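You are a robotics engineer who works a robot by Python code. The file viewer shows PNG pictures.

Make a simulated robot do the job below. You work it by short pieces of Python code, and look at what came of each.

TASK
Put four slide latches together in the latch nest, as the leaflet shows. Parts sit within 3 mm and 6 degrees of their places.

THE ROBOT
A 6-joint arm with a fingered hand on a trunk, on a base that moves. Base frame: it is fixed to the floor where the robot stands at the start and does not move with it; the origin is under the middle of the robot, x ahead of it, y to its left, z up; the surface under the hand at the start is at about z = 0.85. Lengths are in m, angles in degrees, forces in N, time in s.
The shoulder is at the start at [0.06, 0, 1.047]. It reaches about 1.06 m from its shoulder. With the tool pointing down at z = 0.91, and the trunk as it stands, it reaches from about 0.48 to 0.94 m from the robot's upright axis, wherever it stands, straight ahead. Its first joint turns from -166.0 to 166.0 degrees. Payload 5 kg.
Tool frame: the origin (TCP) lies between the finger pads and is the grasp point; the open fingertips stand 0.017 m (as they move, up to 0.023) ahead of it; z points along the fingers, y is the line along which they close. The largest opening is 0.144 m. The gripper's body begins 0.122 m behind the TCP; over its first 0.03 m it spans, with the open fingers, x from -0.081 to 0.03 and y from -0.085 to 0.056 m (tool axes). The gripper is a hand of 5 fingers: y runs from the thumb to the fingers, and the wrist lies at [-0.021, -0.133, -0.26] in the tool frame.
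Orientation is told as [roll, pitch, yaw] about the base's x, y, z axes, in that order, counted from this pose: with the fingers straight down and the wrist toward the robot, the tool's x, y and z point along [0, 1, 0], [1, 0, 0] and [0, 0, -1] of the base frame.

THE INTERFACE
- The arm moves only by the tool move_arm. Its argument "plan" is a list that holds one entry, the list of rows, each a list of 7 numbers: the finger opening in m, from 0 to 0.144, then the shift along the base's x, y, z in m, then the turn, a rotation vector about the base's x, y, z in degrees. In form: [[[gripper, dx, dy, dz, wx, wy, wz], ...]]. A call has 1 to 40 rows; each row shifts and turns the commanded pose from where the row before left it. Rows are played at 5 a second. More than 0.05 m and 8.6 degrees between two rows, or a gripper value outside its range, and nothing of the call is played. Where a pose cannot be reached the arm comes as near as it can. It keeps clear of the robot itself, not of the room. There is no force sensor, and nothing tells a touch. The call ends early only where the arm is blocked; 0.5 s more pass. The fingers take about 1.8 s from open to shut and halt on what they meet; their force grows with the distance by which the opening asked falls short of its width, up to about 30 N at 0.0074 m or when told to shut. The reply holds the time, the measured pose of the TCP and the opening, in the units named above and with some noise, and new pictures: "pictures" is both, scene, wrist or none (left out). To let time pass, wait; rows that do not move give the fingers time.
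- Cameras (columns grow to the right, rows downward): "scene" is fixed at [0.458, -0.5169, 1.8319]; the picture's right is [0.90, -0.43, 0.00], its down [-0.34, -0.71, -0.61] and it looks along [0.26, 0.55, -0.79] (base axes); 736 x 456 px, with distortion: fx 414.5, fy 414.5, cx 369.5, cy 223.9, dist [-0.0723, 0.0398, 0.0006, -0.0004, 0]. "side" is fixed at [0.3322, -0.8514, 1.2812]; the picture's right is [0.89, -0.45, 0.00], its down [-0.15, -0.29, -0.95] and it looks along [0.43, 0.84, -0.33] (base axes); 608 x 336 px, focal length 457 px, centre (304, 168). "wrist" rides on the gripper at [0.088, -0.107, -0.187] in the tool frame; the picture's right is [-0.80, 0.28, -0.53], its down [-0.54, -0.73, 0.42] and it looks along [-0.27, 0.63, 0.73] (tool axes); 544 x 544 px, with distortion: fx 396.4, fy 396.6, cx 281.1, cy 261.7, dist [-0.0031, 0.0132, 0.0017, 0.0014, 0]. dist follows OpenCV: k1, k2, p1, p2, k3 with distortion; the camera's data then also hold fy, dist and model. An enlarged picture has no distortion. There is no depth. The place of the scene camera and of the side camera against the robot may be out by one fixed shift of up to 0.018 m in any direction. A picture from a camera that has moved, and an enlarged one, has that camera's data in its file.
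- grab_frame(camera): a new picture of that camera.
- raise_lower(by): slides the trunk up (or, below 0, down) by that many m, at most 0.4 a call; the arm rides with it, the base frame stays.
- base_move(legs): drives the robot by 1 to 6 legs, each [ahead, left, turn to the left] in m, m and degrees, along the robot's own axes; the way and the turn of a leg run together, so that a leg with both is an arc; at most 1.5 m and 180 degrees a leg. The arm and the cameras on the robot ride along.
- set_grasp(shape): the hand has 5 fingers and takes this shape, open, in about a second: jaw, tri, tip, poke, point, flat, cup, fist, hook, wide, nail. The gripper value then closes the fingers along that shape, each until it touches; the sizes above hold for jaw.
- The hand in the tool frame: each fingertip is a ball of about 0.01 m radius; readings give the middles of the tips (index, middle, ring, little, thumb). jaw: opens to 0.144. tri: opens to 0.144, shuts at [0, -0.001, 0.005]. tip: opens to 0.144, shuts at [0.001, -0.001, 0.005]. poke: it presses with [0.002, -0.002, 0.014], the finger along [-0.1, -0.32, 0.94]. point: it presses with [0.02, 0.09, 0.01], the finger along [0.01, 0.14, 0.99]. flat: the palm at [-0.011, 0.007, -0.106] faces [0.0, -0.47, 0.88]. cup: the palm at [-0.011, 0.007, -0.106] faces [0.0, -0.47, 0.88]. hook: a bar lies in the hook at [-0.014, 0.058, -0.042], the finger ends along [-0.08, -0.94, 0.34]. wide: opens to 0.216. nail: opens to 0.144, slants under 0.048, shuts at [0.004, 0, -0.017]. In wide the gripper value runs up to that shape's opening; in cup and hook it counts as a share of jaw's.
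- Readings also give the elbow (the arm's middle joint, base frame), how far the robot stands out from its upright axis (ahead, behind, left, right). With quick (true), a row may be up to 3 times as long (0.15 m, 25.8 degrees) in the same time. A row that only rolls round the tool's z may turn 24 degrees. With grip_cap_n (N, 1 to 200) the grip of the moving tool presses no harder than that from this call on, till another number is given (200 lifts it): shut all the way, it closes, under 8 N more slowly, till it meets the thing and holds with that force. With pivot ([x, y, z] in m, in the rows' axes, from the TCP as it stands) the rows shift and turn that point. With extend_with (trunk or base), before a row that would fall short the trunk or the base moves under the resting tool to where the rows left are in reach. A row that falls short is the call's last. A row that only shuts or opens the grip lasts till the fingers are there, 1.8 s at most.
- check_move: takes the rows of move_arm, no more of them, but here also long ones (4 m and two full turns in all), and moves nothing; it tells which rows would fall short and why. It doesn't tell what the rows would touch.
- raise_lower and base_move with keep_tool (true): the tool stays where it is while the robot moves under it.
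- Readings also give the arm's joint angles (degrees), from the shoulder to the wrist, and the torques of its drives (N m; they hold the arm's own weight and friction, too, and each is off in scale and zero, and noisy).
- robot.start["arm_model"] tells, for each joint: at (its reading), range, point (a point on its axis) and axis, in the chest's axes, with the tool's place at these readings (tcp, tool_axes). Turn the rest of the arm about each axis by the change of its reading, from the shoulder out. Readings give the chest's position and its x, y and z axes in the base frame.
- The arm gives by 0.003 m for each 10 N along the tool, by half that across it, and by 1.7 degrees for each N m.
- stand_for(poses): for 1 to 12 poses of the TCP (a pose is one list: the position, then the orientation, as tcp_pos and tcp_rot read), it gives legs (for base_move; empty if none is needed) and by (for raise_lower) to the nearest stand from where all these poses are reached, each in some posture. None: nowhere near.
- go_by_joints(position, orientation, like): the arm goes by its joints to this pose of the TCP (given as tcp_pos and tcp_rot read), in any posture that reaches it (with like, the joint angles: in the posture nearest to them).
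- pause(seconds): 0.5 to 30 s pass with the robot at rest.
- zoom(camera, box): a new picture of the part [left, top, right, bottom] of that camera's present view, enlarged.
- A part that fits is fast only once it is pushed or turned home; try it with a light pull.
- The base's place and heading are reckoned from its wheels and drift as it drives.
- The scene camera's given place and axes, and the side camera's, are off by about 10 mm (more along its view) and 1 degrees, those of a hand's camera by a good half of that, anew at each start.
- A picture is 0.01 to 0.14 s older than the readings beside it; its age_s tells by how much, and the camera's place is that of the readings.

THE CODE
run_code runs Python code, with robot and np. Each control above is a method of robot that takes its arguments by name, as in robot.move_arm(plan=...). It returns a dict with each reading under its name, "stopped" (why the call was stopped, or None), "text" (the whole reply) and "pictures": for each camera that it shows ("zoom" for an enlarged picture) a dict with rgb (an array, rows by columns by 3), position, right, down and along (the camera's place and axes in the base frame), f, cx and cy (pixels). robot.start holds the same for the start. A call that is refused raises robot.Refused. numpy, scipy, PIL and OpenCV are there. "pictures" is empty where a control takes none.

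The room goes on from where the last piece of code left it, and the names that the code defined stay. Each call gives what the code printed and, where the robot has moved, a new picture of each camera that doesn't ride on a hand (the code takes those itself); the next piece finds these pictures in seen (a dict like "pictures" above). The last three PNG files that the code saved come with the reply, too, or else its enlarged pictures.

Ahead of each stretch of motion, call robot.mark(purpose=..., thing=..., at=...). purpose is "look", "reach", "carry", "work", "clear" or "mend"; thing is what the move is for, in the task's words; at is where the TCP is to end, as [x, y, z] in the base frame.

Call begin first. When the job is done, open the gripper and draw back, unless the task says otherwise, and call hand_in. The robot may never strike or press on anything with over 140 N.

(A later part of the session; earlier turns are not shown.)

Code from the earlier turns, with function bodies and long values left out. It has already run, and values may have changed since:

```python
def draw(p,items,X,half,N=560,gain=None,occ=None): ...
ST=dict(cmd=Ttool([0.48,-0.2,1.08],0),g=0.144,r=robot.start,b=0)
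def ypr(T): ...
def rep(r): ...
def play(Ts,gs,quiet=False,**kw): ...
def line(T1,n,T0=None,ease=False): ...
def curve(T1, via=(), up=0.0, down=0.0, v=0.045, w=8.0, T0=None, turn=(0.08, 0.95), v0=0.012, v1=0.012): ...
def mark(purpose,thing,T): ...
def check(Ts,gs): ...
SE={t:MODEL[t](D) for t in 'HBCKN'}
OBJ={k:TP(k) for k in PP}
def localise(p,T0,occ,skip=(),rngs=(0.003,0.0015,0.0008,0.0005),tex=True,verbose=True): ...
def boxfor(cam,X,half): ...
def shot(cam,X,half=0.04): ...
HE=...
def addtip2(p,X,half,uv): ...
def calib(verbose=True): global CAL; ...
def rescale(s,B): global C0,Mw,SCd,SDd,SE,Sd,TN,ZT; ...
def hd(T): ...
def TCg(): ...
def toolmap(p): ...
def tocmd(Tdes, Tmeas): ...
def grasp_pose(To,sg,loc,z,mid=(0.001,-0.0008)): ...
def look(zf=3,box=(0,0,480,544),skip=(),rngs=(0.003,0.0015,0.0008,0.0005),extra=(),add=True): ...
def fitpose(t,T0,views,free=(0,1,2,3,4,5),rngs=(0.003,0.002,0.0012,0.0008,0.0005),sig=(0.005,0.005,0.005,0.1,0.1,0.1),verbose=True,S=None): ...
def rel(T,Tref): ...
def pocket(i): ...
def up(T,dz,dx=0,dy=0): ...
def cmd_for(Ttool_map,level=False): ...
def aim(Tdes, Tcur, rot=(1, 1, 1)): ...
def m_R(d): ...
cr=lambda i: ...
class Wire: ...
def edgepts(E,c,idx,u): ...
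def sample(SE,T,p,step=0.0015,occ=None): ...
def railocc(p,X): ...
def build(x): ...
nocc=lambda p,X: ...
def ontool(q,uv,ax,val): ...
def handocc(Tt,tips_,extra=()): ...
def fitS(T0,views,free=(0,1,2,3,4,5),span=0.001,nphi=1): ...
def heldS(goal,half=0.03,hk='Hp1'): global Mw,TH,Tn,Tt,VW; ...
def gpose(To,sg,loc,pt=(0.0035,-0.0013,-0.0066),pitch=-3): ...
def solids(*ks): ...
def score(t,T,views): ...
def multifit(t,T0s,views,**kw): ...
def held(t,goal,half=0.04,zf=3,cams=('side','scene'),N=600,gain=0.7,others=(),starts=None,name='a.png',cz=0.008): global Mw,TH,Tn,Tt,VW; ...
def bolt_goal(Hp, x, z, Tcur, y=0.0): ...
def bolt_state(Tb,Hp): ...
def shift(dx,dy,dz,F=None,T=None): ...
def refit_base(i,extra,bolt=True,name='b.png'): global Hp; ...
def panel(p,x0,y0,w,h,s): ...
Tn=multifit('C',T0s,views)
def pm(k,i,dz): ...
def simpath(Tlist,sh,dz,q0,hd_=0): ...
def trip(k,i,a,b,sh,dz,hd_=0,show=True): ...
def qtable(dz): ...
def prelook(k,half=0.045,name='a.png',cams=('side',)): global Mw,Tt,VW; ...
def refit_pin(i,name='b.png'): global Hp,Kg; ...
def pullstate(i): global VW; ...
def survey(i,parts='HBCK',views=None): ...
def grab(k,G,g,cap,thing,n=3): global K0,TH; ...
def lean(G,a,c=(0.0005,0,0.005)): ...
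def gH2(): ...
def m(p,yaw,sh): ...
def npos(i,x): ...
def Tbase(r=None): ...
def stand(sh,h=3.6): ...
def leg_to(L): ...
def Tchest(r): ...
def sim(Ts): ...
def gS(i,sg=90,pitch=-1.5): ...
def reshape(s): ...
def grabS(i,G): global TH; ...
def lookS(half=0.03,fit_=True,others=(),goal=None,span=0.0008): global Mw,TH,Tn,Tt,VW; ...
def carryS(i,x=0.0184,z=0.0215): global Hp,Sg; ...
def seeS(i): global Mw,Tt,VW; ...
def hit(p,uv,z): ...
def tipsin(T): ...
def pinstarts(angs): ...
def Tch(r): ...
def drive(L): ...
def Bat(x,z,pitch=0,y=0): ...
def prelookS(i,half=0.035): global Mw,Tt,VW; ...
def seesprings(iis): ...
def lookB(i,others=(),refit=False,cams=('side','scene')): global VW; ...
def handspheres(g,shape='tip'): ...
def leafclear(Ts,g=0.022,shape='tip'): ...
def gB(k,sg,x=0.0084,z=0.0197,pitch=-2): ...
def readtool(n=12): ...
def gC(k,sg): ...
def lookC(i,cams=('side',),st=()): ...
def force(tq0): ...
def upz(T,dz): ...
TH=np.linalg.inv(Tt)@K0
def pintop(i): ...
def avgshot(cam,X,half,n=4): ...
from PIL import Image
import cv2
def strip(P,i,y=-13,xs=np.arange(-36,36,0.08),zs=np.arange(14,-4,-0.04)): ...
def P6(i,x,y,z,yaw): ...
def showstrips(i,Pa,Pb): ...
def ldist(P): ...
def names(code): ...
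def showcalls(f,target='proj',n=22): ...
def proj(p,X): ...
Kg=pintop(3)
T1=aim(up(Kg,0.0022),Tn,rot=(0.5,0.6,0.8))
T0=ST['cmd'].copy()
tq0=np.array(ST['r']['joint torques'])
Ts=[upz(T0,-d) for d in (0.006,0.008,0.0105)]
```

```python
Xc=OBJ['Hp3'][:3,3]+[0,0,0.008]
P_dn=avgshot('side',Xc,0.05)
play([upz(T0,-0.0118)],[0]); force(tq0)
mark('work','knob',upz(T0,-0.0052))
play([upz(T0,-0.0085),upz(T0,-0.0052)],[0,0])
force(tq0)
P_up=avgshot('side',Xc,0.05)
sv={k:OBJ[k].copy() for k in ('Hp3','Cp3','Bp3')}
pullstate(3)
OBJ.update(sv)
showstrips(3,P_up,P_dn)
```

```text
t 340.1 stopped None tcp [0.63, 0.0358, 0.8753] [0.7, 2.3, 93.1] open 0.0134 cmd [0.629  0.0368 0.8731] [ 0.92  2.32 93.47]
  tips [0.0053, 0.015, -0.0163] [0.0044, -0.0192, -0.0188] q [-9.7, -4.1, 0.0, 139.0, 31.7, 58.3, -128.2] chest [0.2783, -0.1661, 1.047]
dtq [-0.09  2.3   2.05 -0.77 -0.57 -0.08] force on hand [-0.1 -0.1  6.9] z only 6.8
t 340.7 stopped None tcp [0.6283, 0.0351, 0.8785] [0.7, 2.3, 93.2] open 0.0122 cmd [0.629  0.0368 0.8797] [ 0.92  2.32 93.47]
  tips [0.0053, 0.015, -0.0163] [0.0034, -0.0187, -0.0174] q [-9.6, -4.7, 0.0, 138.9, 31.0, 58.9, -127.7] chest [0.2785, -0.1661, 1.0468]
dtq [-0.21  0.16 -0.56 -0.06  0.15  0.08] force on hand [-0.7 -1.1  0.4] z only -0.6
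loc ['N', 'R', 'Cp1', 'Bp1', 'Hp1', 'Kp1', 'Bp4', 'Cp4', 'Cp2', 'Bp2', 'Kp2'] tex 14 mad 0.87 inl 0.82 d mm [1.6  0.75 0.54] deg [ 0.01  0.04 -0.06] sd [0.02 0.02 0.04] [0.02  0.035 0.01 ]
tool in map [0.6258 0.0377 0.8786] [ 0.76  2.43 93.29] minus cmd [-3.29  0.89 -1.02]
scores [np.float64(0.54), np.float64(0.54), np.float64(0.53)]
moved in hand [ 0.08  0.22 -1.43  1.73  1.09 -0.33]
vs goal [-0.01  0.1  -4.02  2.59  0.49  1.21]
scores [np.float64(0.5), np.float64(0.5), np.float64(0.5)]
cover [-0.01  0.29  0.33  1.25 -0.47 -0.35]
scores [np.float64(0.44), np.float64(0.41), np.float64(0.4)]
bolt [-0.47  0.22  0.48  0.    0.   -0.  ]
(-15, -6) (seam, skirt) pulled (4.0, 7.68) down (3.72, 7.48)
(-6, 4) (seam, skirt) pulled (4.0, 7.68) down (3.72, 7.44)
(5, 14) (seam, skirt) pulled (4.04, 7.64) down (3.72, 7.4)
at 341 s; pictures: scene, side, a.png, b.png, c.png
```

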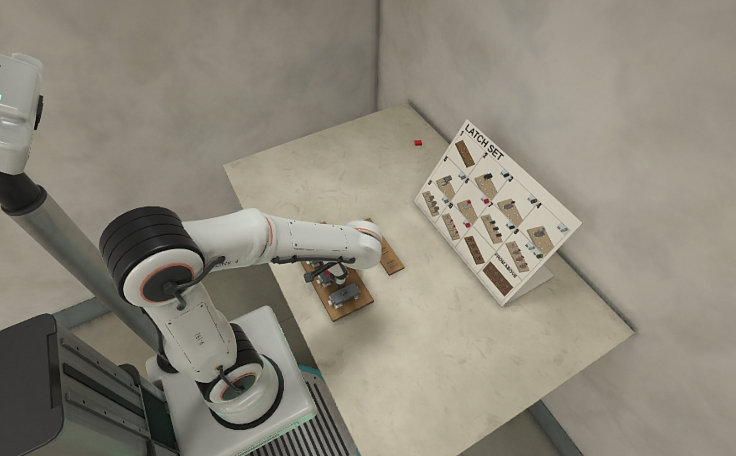

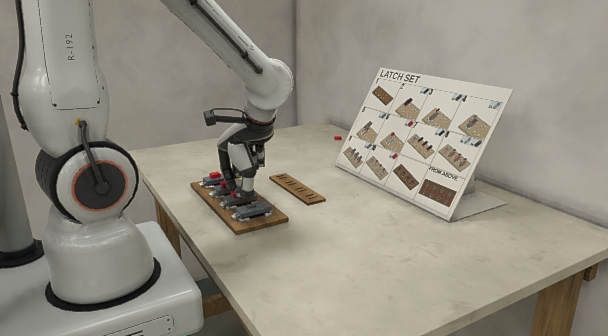

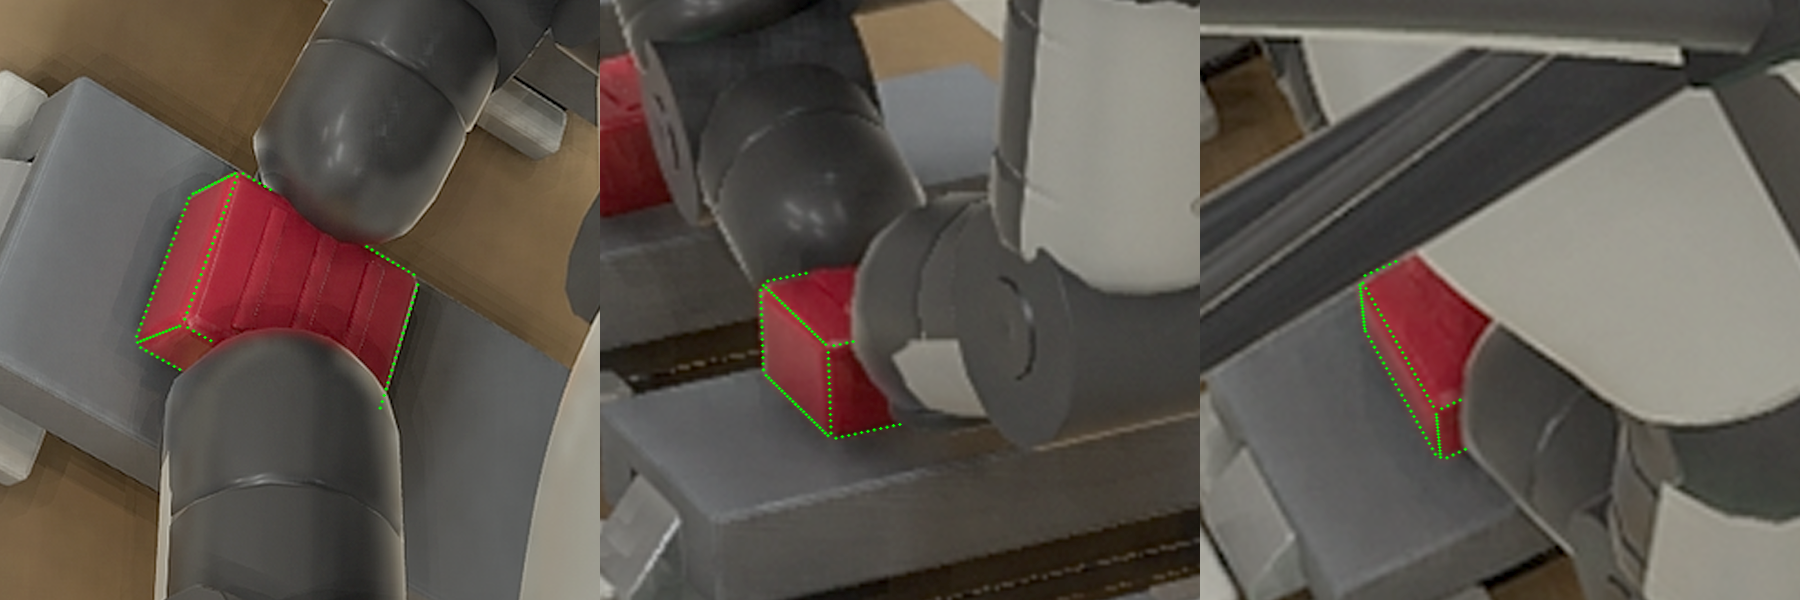

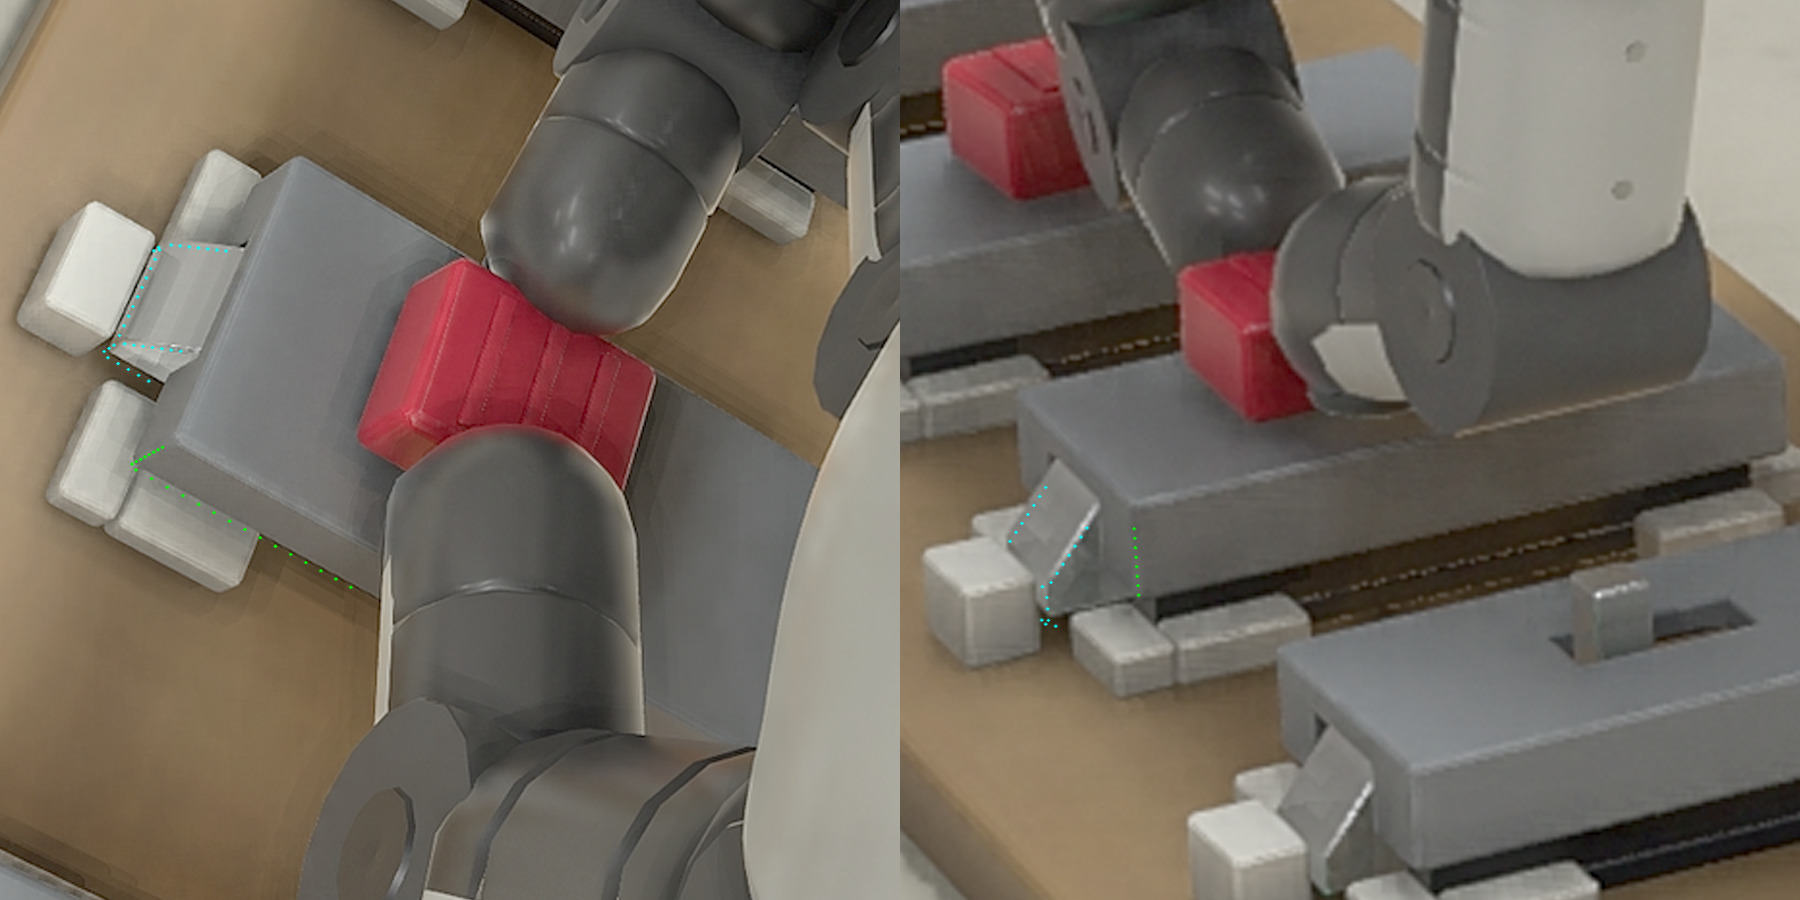

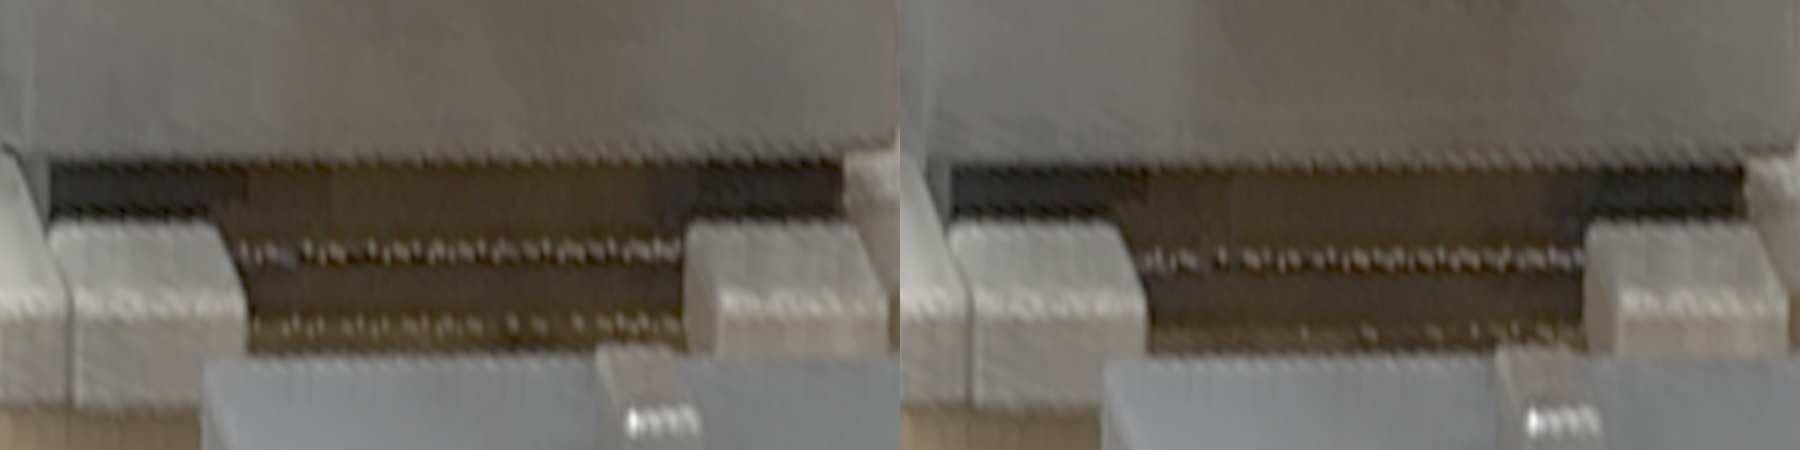

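```python
Tr=upz(T0,-0.0080)
mark('clear','knob',Tr)
play([upz(T0,-0.0087),Tr,Tr],[0,0,0.028])
OBJ['Kp3']=up(Kg,-0.0050)
P_fr=avgshot('side',Xc,0.05); showstrips(3,P_up,P_fr)
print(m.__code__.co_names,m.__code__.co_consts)
K4=OBJ['K4']; p4=pintop(4)[:3,3]
print(np.round(K4[:3,3],4),hd(K4),np.round(p4,4))
for sx in (0.24,0.27,0.30):
    for sy in (0.10,0.15,0.20,0.25,0.30):
        print((sx,sy),'across length: pick',np.round(m(K4[:3,3]+[0,0,-0.006],-21.6,(sx,sy)),1),'place',np.round(m(p4+[0,0,-0.012],3.7,(sx,sy)),1),'| across width: pick',np.round(m(K4[:3,3]+[0,0,-0.006],68.4,(sx,sy)),1),'place',np.round(m(p4+[0,0,-0.012],93.7,(sx,sy)),1),'leg gap',round(np.hypot(0.523-(sx-0.06),0.525-sy+0.004)-0.319,3))
```

```text
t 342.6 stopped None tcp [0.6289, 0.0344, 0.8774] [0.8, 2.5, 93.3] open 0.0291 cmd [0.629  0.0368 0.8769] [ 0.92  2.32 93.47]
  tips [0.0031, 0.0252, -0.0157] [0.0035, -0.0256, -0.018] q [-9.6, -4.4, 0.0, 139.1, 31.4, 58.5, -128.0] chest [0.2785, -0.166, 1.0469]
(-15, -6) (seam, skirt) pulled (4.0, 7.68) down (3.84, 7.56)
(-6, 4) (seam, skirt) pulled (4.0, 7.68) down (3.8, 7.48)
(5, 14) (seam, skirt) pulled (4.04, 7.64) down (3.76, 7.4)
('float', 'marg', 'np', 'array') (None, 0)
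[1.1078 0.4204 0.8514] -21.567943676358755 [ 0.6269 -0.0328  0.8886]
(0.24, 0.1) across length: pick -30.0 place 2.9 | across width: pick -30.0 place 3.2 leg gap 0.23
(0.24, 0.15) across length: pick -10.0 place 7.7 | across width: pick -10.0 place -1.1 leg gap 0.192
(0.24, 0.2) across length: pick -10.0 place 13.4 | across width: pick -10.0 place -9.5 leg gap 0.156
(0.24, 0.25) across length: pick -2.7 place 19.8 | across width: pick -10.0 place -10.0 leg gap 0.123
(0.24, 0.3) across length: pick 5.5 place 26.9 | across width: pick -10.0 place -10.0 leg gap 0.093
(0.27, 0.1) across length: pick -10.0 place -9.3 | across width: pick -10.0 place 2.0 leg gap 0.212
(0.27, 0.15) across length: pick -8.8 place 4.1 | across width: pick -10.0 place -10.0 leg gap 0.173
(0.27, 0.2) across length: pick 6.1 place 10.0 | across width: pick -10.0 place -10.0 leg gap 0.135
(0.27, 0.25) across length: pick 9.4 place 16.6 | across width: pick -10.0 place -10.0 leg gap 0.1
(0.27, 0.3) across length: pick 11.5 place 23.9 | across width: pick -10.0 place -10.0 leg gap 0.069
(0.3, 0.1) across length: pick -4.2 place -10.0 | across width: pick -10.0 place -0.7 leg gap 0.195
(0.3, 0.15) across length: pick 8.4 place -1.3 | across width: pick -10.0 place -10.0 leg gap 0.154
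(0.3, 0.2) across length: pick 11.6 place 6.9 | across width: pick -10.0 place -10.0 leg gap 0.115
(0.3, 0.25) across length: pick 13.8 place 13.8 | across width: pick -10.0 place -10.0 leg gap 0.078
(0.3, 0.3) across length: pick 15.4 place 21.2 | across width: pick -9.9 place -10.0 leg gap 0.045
at 343 s; pictures: scene, side, c.png
```

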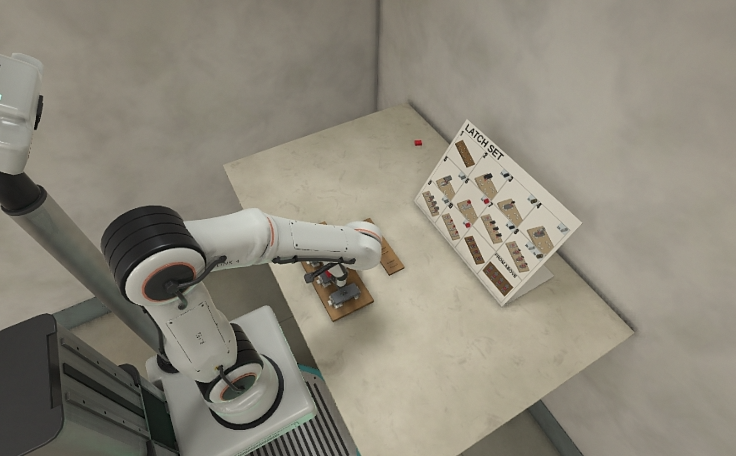

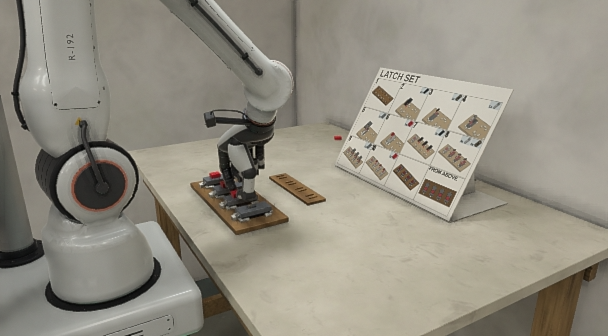

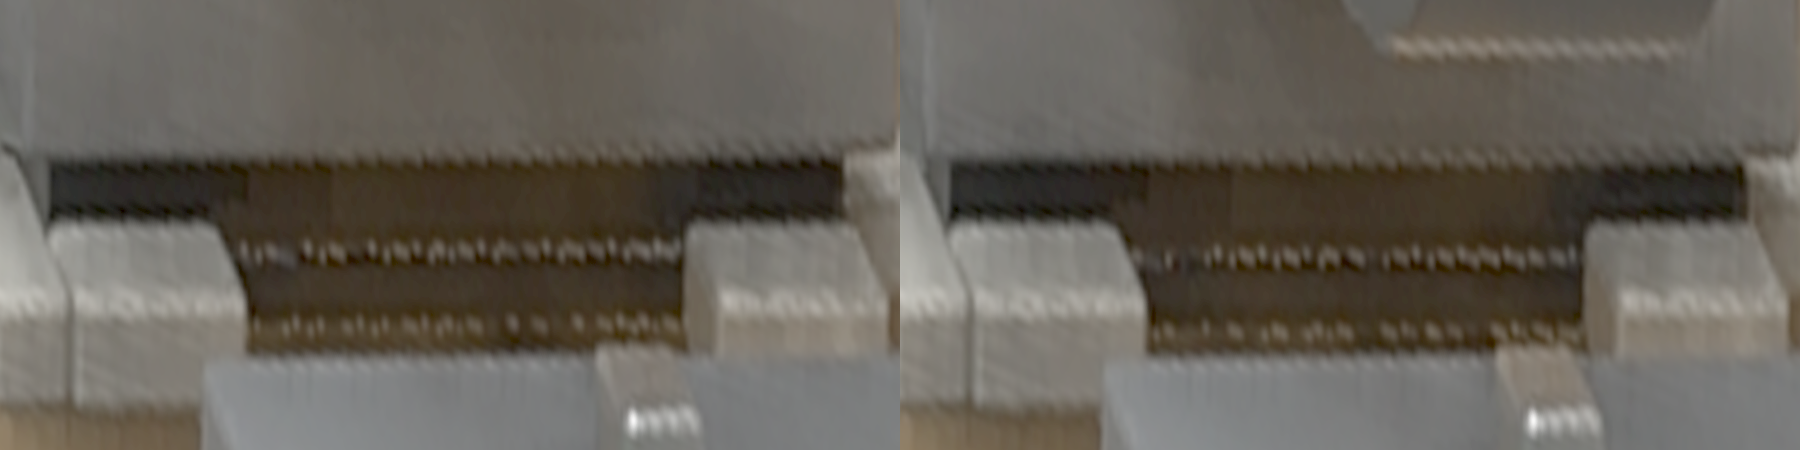

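```python
L=stand((0.285,0.245),3.6)
print(np.round(L[:3,3],4),np.round(Tbase()[:3,3],4),ST['r']['robot x, y, heading'],ST['r']['stands out'])
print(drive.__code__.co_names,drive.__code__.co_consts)
PT4=(0.0037,-0.0015,-0.0058)
G=gpose(OBJ['K4'],0,(0,0,0),pt=PT4,pitch=0)
print(np.round(G[:3,3],4),np.round(ypr(G),1))
Cf=G.copy(); Cf[:3,3]=[0.80,0.425,0.935]
Cp=Tbase()@np.linalg.inv(L)@Cf
print(np.round(Cp[:3,3],4),np.round(ypr(Cp),1))
Tc=ST['cmd'].copy(); Tl=[upz(Tc,0.008),upz(Tc,0.024)]
T2=curve(Cp,via=[(0.68,0.03,0.935)],up=0.02,down=0.0,T0=Tl[1],v0=0.02,v=0.04)
Ts=Tl+list(T2); gs=[0.028,0.028]+[0.035]*len(T2)
print(len(Ts),check(Ts,gs),leafclear(Ts,0.035,'nail'))
for T in Ts: print(np.round(T[:3,3],3), np.round(ypr(T),1))
q=np.array(sim(Ts)); print(np.round(q[::2],0), np.round(q[-1]))
```

```text
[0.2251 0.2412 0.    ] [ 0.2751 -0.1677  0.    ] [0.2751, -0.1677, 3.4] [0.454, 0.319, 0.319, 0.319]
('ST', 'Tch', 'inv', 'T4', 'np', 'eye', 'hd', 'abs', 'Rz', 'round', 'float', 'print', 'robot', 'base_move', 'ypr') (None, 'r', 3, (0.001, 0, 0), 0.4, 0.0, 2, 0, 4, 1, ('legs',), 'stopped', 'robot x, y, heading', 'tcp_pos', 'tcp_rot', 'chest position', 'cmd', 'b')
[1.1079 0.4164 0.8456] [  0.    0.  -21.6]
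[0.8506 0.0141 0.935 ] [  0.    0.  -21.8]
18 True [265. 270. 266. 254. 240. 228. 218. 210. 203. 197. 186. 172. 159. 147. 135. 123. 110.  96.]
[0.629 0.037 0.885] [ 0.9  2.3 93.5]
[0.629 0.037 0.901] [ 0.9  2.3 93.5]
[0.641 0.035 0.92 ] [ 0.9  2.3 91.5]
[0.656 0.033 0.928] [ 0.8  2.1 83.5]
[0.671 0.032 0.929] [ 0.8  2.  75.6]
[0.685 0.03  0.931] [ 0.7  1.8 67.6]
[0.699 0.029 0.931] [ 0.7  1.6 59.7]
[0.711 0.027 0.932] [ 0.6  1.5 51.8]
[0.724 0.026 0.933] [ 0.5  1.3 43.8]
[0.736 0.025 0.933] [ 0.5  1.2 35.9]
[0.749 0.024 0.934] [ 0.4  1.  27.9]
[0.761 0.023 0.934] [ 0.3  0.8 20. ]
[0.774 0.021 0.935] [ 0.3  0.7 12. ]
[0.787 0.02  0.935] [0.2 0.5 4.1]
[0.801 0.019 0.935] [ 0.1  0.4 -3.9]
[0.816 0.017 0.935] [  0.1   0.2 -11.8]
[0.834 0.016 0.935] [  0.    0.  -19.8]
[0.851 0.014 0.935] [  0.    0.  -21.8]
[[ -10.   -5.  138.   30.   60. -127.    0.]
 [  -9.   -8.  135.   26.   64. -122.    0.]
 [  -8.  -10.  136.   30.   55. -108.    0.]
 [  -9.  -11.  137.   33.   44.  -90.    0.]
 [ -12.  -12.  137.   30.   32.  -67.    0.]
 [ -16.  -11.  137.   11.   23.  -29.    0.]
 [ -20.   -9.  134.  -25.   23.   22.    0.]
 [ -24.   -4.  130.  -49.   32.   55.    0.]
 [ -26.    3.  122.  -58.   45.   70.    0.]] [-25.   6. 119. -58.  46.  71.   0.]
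at 343 s; pictures: scene, side
```

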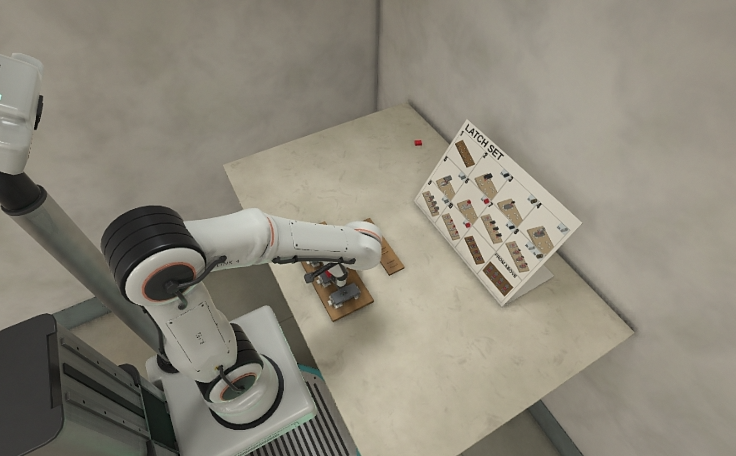

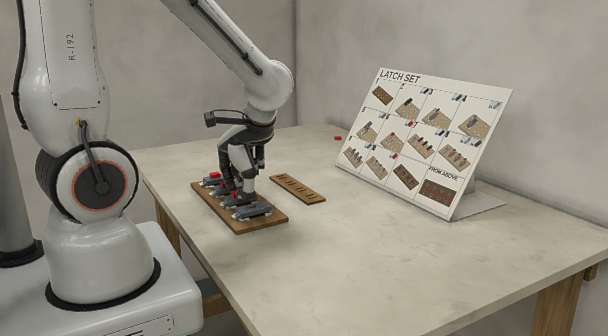

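```python
mark('reach','knob',Ts[-1])
play(Ts,gs)
mark('reach','knob',Cf)
drive(L)
Mw,Tt=look(rngs=(0.008,0.005,0.003,0.0015,0.0008,0.0005))
Image.fromarray(Mw['rgb']).resize((720,816)).save('a.png')
```

```text
t 346.9 stopped None tcp [0.8513, 0.0136, 0.9324] [0.2, 0.0, -22.0] open 0.033 cmd [0.8506 0.0141 0.935 ] [  0.     0.   -21.77]
  tips [0.0024, 0.0276, -0.016] [0.0019, -0.0297, -0.0173] q [-24.6, 5.3, 0.0, 119.2, -58.5, 46.0, 71.1] chest [0.2789, -0.1659, 1.0469]
[-0.0265, 0.4097, 0.0]
stopped None [0.2278, 0.2443, 3.5] [0.7998, 0.4195, 0.9345] [0.0, -0.1, -22.2] [0.2257, 0.2426, 1.0462]
cmd [0.7979 0.4211 0.935 ] [  0.       0.     -21.9116]
loc ['K4'] tex 92 mad 0.52 inl 0.98 d mm [ 2.17 -0.12  0.42] deg [-0.07  0.08 -0.19] sd [0.11 0.1  0.2 ] [0.032 0.033 0.02 ]
tool in map [0.7974 0.4213 0.9343] [  0.06  -0.05 -22.25] minus cmd [-0.48  0.18 -0.66]
at 350 s; pictures: scene, side, a.png
```

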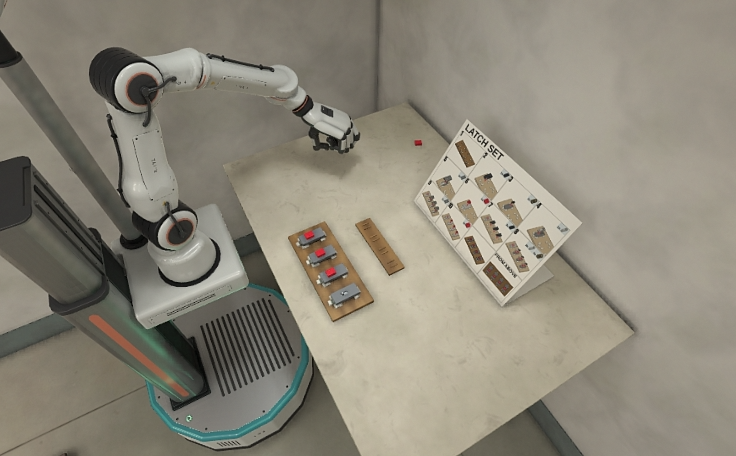

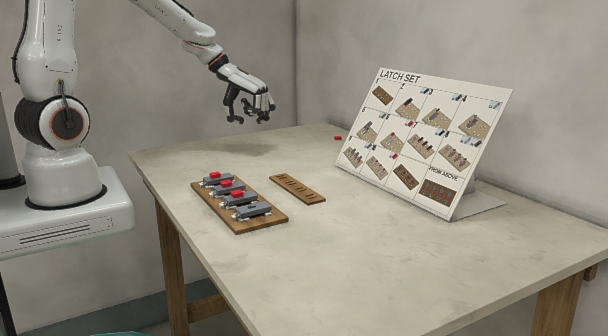

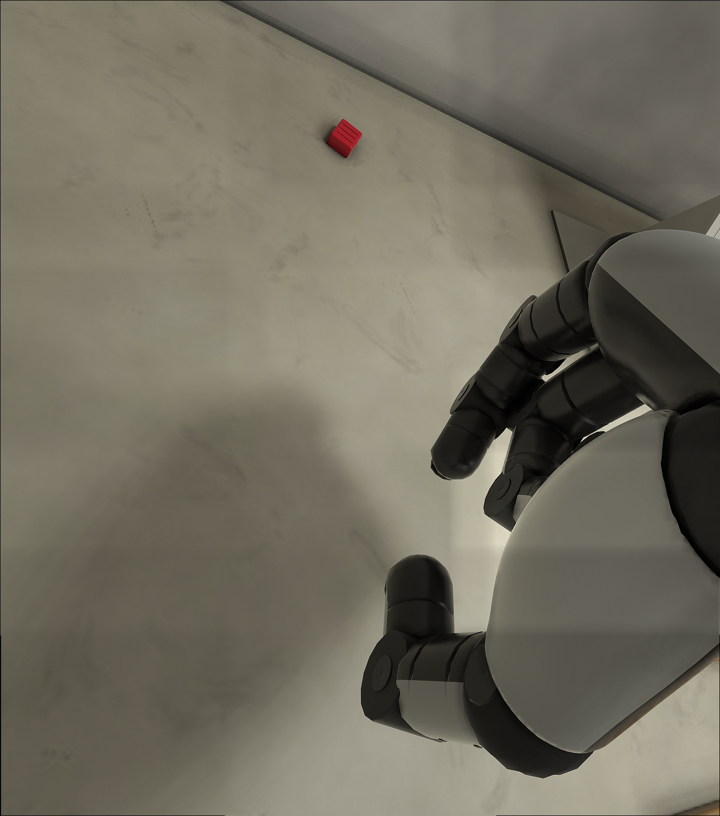

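```python
calib(False)
OFF=np.array([0.0005,-0.0002,0.0006])
G=gpose(OBJ['K4'],0,(0,0,0),pt=PT4,pitch=0)
Tend=cmd_for(upz(G,0.020))
print(np.round(Tend[:3,3],4),np.round(ypr(Tend),1))
Ts=curve(Tend,via=[(0.98,0.419,0.92)],down=0.02,v=0.045)
gs=[0.035]*len(Ts)
ok=check(Ts,gs); q=np.array(sim(Ts)); print(len(Ts),ok,leafclear(Ts,0.035,'nail').min(),np.round(q[-1]))
for T in Ts: print(np.round(T[:3,3],3), np.round(ypr(T),1))
assert ok
mark('reach','knob',Ts[-1])
play(Ts,gs)
prelook('K4',half=0.035,cams=('side','scene'))
```

```text
[1.1084 0.4162 0.8662] [  0.    0.  -21.6]
10 True 126.0 [-13.  56.  51. -45.  54.  40.   0.]
[0.815 0.421 0.934] [  0.    0.  -21.9]
[0.844 0.421 0.931] [  0.    0.  -21.9]
[0.884 0.42  0.927] [  0.    0.  -21.8]
[0.925 0.42  0.922] [  0.    0.  -21.8]
[0.966 0.419 0.917] [  0.    0.  -21.7]
[1.007 0.418 0.91 ] [  0.    0.  -21.7]
[1.047 0.418 0.902] [  0.    0.  -21.6]
[1.079 0.417 0.89 ] [  0.    0.  -21.6]
[1.101 0.416 0.879] [  0.    0.  -21.6]
[1.108 0.416 0.866] [  0.    0.  -21.6]
t 352.0 stopped None tcp [1.1082, 0.4136, 0.865] [0.1, 0.1, -22.2] open 0.033 cmd [1.1084 0.4162 0.8662] [  0.     0.   -21.57]
  tips [0.0024, 0.0276, -0.016] [0.0019, -0.0297, -0.0173] q [-12.4, 55.9, 0.0, 51.4, -45.1, 53.9, 40.2] chest [0.2283, 0.2421, 1.0456]
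loc [] tex 0 mad 0.00 inl 1.00 d mm [0. 0. 0.] deg [0. 0. 0.] sd [3. 3. 3.] [0.458 0.458 0.458]
tool in map [1.1093 0.4164 0.8644] [ -0.     0.11 -22.21] minus cmd [ 0.92  0.18 -1.82]
K4 moved [0.41 1.36 0.   0.   0.   0.3 ] score 0.55
at 352 s; pictures: scene, side, a.png
```

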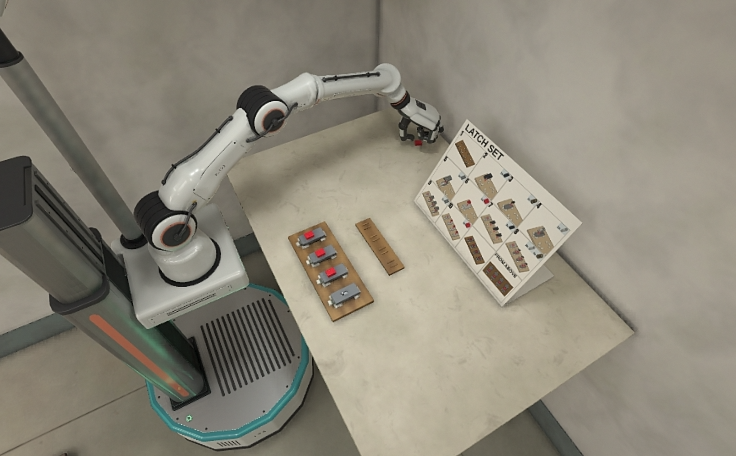

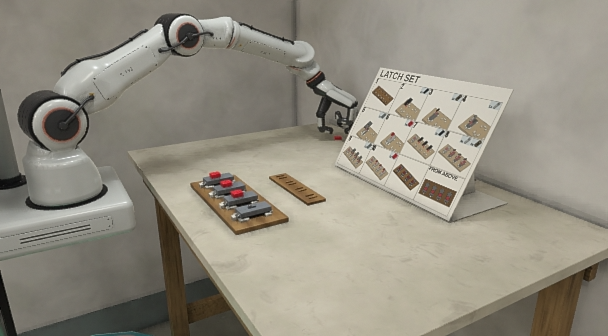

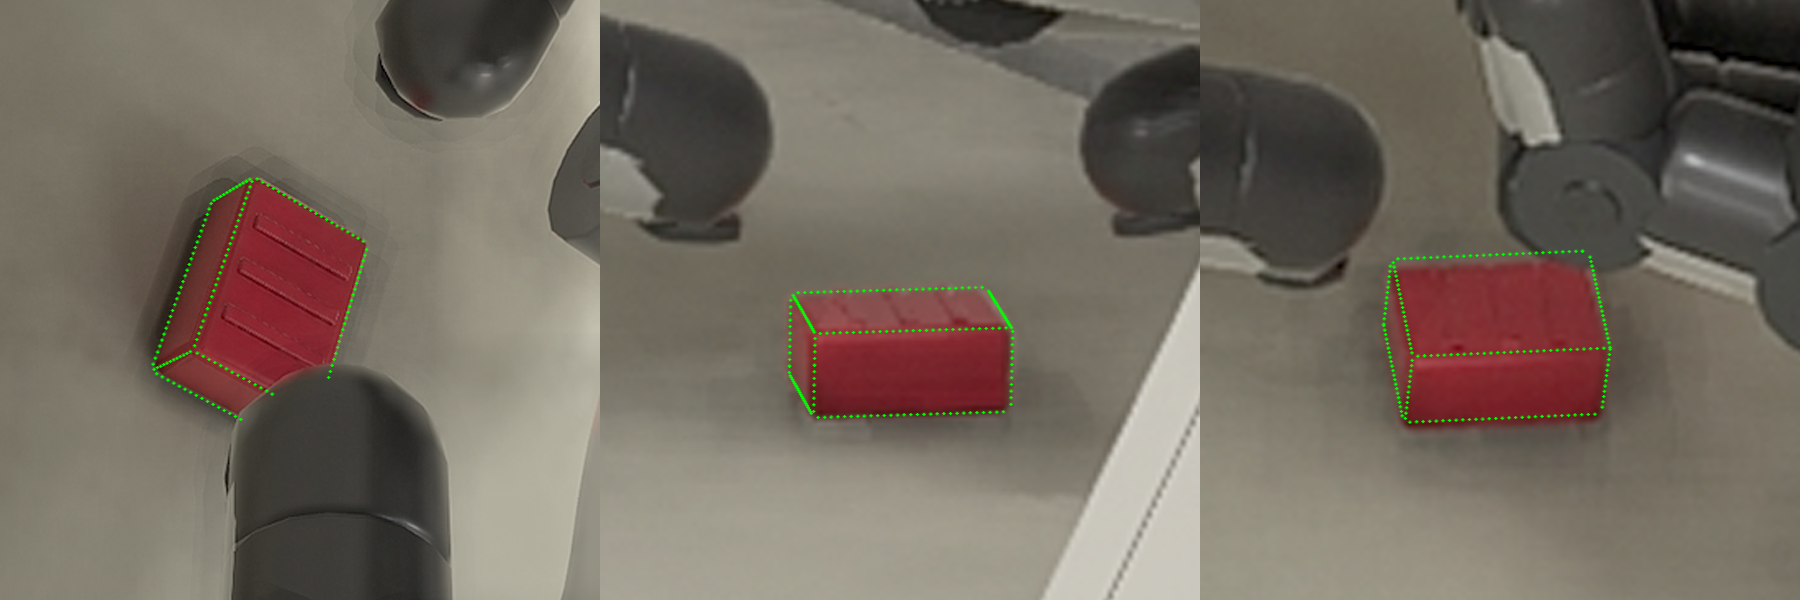

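```python
HE.pop(); print(np.round(K4[:3,3],4),np.round(OBJ['K4'][:3,3],4))
OBJ['K4']=K4.copy()
Mw,Tt=look(add=False)
G=gpose(OBJ['K4'],0,(0,0,0),pt=PT4,pitch=0); K0=OBJ['K4'].copy()
print(np.round(G[:3,3],4),np.round(ypr(G),2))
print(tipsin(Tt) if True else '')
ims=[draw(Mw,[(SE['K'],K0)],K0[:3,3],0.03) ] if False else None
ps=shot('side',K0[:3,3],0.04)
tp=np.array(ST['r']['fingertips'])[[0,4]]@Tt[:3,:3].T+Tt[:3,3]
im=cv2.resize(ps['rgb'],None,fx=3,fy=3,interpolation=cv2.INTER_CUBIC)
for X_ in tp:
    uv_=proj(ps,X_)[0]; z_=(X_-ps['position'])@ps['along']; cv2.circle(im,(int(uv_[0]*3),int(uv_[1]*3)),int(0.0105*ps['f']/z_*3),(0,255,0),1,cv2.LINE_AA)
Image.fromarray(im).save('a.png')
```

```text
[1.1078 0.4204 0.8514] [1.1087 0.4215 0.8514]
loc ['K4'] tex 0 mad 0.35 inl 0.98 d mm [-1.56 -0.59  1.49] deg [ 0.2   0.15 -0.37] sd [0.16 0.4  0.52] [0.416 0.437 0.313]
tool in map [1.1077 0.4162 0.866 ] [  0.12   0.32 -22.59] minus cmd [-0.67 -0.01 -0.18]
[1.1079 0.4164 0.8456] [  0.     0.   -21.57]
balls in part [  2.4  27.6 -16. ] [  1.9 -29.7 -17.3]
None
at 352 s; pictures: a.png
```

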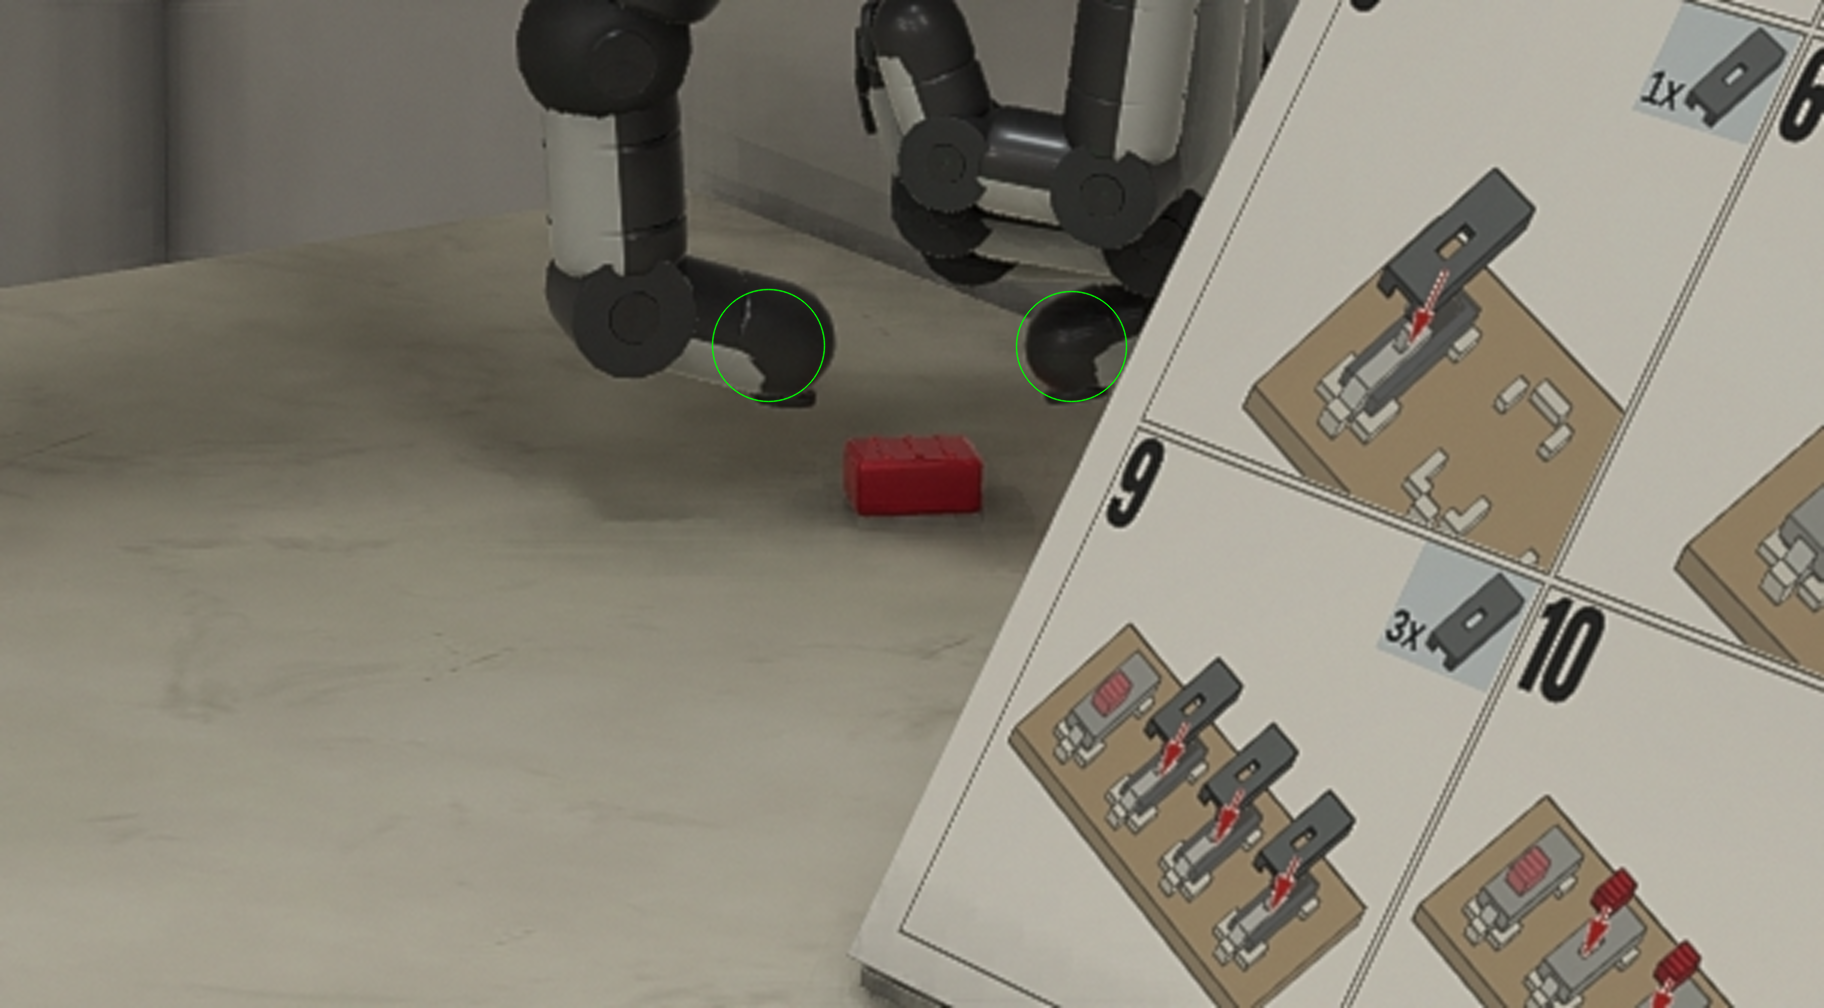

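```python
G=gpose(OBJ['K4'],0,(0,0,0),pt=(0.0037,-0.0003,-0.0055),pitch=0)
print(np.round(G[:3,3],4))
grab('K4',G,0.035,6,'knob')
held('K',K0,half=0.03,cams=('side','scene'),starts=[(0,0,0,0,0,0),(-0.0015,0,0,0,0,0),(0.0015,0,0,0,0,0)])
print(np.round(TH[:3,3]*1000,1))
```

```text
[1.1068 0.4168 0.8459]
t 354.8 stopped None tcp [1.1072, 0.4153, 0.8447] [-0.1, 0.1, -21.1] open 0.0198 cmd [1.1074 0.4169 0.8461] [  0.     0.   -20.55]
  tips [0.004, 0.0187, -0.0161] [0.0032, -0.0217, -0.0181] q [-12.4, 56.5, 0.0, 53.2, -45.0, 51.0, 41.6] chest [0.2283, 0.2422, 1.0456]
loc [] tex 0 mad 0.00 inl 1.00 d mm [0. 0. 0.] deg [0. 0. 0.] sd [3. 3. 3.] [0.458 0.458 0.458]
tool in map [1.1064 0.4164 0.8457] [ -0.19   0.13 -21.15] minus cmd [-1.02 -0.47 -0.46]
scores [np.float64(0.57), np.float64(0.57), np.float64(0.57), np.float64(0.57)]
moved in hand [-0.81 -0.66  1.01 -0.42 -2.3   2.04]
vs goal [-0.97 -1.21  0.72 -0.61 -2.16  2.46]
[ 3.  -1.1 -6.5]
at 355 s; pictures: scene, side, a.png
```

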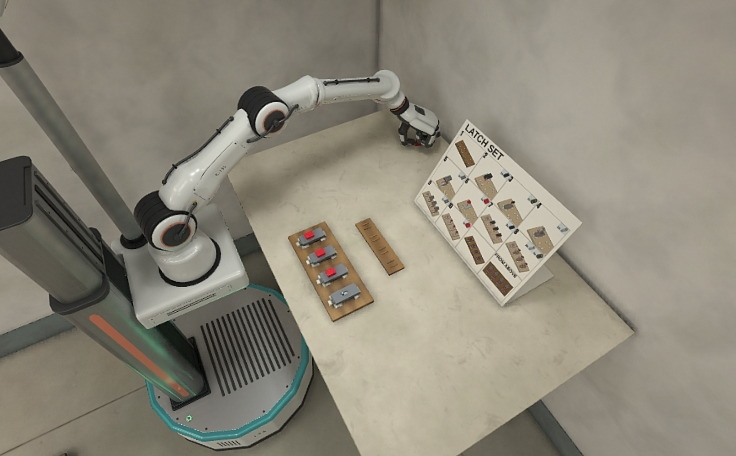

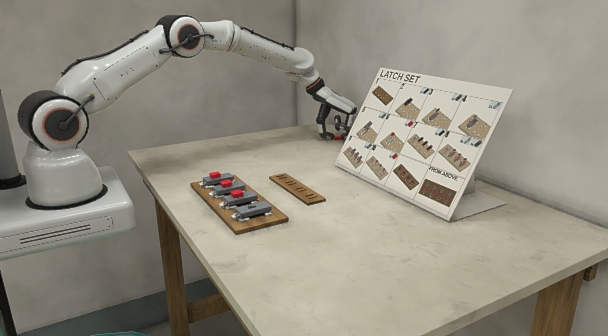

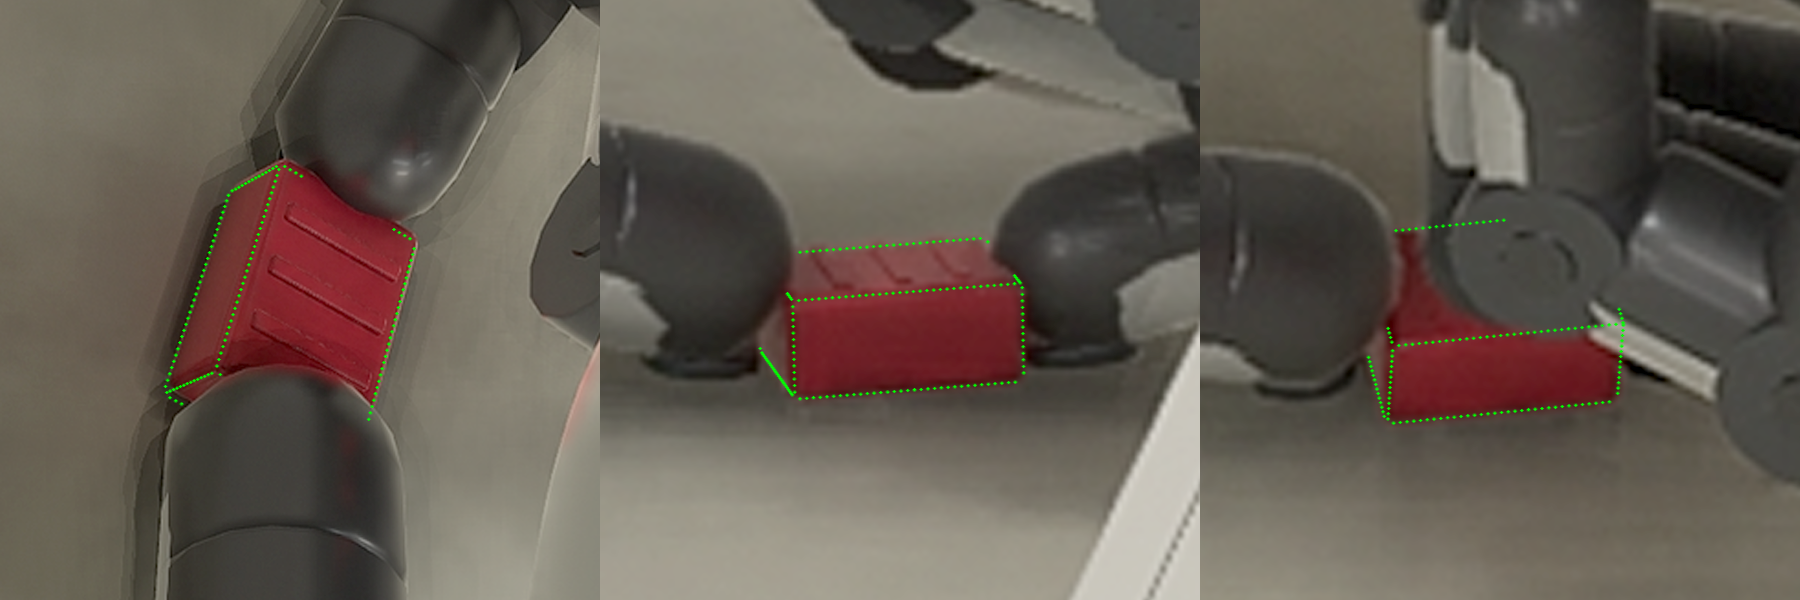

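```python
T0=ST['cmd'].copy()
Ts=[upz(T0,0.007),upz(T0,0.015)]
mark('carry','knob',Ts[-1])
play(Ts,[0,0])
held('K',K0,half=0.03,cams=('side','scene'))
print(np.round(TH[:3,3]*1000,1)); print(np.round(TH[:3,:3],3))
OBJ.pop('K4',None)
Hp=OBJ['Hp4']; Kg=pintop(4); Kg[:3,:3]=Hp[:3,:3]
T1=aim(up(Kg,0.026),Tn,rot=(0.5,0.7,0.8))
print(np.round(T1[:3,3],4),np.round(ypr(T1),2))
Ts=curve(T1,via=[(0.93,0.385,0.925),(0.76,0.20,0.94),(0.66,0.02,0.935)],up=0.012,down=0.012,v=0.04)
print(len(Ts),check(Ts,[0]*len(Ts)),leafclear(Ts,0.02,'nail'))
for T in Ts: print(np.round(T[:3,3],3), np.round(ypr(T),1))
q=np.array(sim(Ts)); print(np.round(q[::2],0), np.round(q[-1]))
```

```text
t 355.7 stopped None tcp [1.1082, 0.4157, 0.8606] [-0.1, 0.1, -21.1] open 0.0184 cmd [1.1074 0.4169 0.8611] [  0.     0.   -20.55]
  tips [0.004, 0.0187, -0.0161] [0.0032, -0.0217, -0.0181] q [-12.4, 55.9, 0.0, 52.2, -44.7, 52.7, 39.9] chest [0.2284, 0.2422, 1.0456]
loc [] tex 0 mad 0.00 inl 1.00 d mm [0. 0. 0.] deg [0. 0. 0.] sd [3. 3. 3.] [0.458 0.458 0.458]
tool in map [1.1072 0.4178 0.8614] [ -0.15   0.14 -21.25] minus cmd [-0.2   0.94  0.28]
scores [np.float64(0.61)]
moved in hand [ 0.63 -0.21 -1.85  0.22 -0.36 -0.6 ]
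vs goal [-0.01  0.2  14.64 -0.32 -2.52  1.77]
[ 2.8 -0.4 -4.7]
[[ 0.025  1.     0.002]
 [ 0.999 -0.025 -0.046]
 [-0.046  0.003 -0.999]]
[ 0.6273 -0.0366  0.9097] [-0.03  1.73 -1.42]
20 True [135. 120. 112. 106. 103. 103. 110. 122. 125. 131. 143. 162. 183. 203. 221. 239. 256. 273. 283. 285.]
[1.094 0.414 0.872] [  0.    0.  -20.5]
[1.064 0.409 0.884] [  0.    0.  -20.5]
[1.028 0.403 0.896] [ -0.    0.1 -19.8]
[0.992 0.391 0.906] [ -0.    0.2 -18.8]
[0.958 0.375 0.913] [ -0.    0.3 -17.7]
[0.925 0.356 0.92 ] [ -0.    0.4 -16.5]
[0.893 0.334 0.926] [ -0.    0.5 -15.2]
[0.863 0.31  0.93 ] [ -0.    0.6 -13.9]
[0.836 0.283 0.933] [ -0.    0.7 -12.6]
[0.811 0.253 0.935] [ -0.    0.8 -11.2]
[0.787 0.222 0.936] [-0.   1.  -9.8]
[0.764 0.191 0.937] [-0.   1.1 -8.4]
[0.742 0.16  0.938] [-0.   1.2 -7.1]
[0.72  0.127 0.938] [-0.   1.3 -5.8]
[0.701 0.094 0.937] [-0.   1.4 -4.6]
[0.682 0.06  0.935] [-0.   1.5 -3.5]
[0.663 0.026 0.932] [-0.   1.6 -2.4]
[ 0.645 -0.006  0.929] [-0.   1.7 -1.6]
[ 0.633 -0.027  0.92 ] [-0.   1.7 -1.4]
[ 0.627 -0.037  0.91 ] [-0.   1.7 -1.4]
[[-13.  52.  58. -45.  51.  41.   0.]
 [-13.  38.  78. -47.  45.  48.   0.]
 [-12.  25.  96. -47.  38.  50.   0.]
 [ -9.  13. 110. -44.  32.  47.   0.]
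 [ -3.   3. 121. -36.  27.  35.   0.]
 [  7.  -5. 130. -17.  23.  10.   0.]
 [ 19. -10. 135.   8.  24. -27.   0.]
 [ 33. -11. 136.  26.  31. -59.   0.]
 [ 47.  -9. 134.  32.  40. -83.   0.]
 [ 57.  -4. 131.  35.  45. -97.   0.]] [  58.   -2.  131.   36.   45. -100.    0.]
at 356 s; pictures: scene, side, a.png
```

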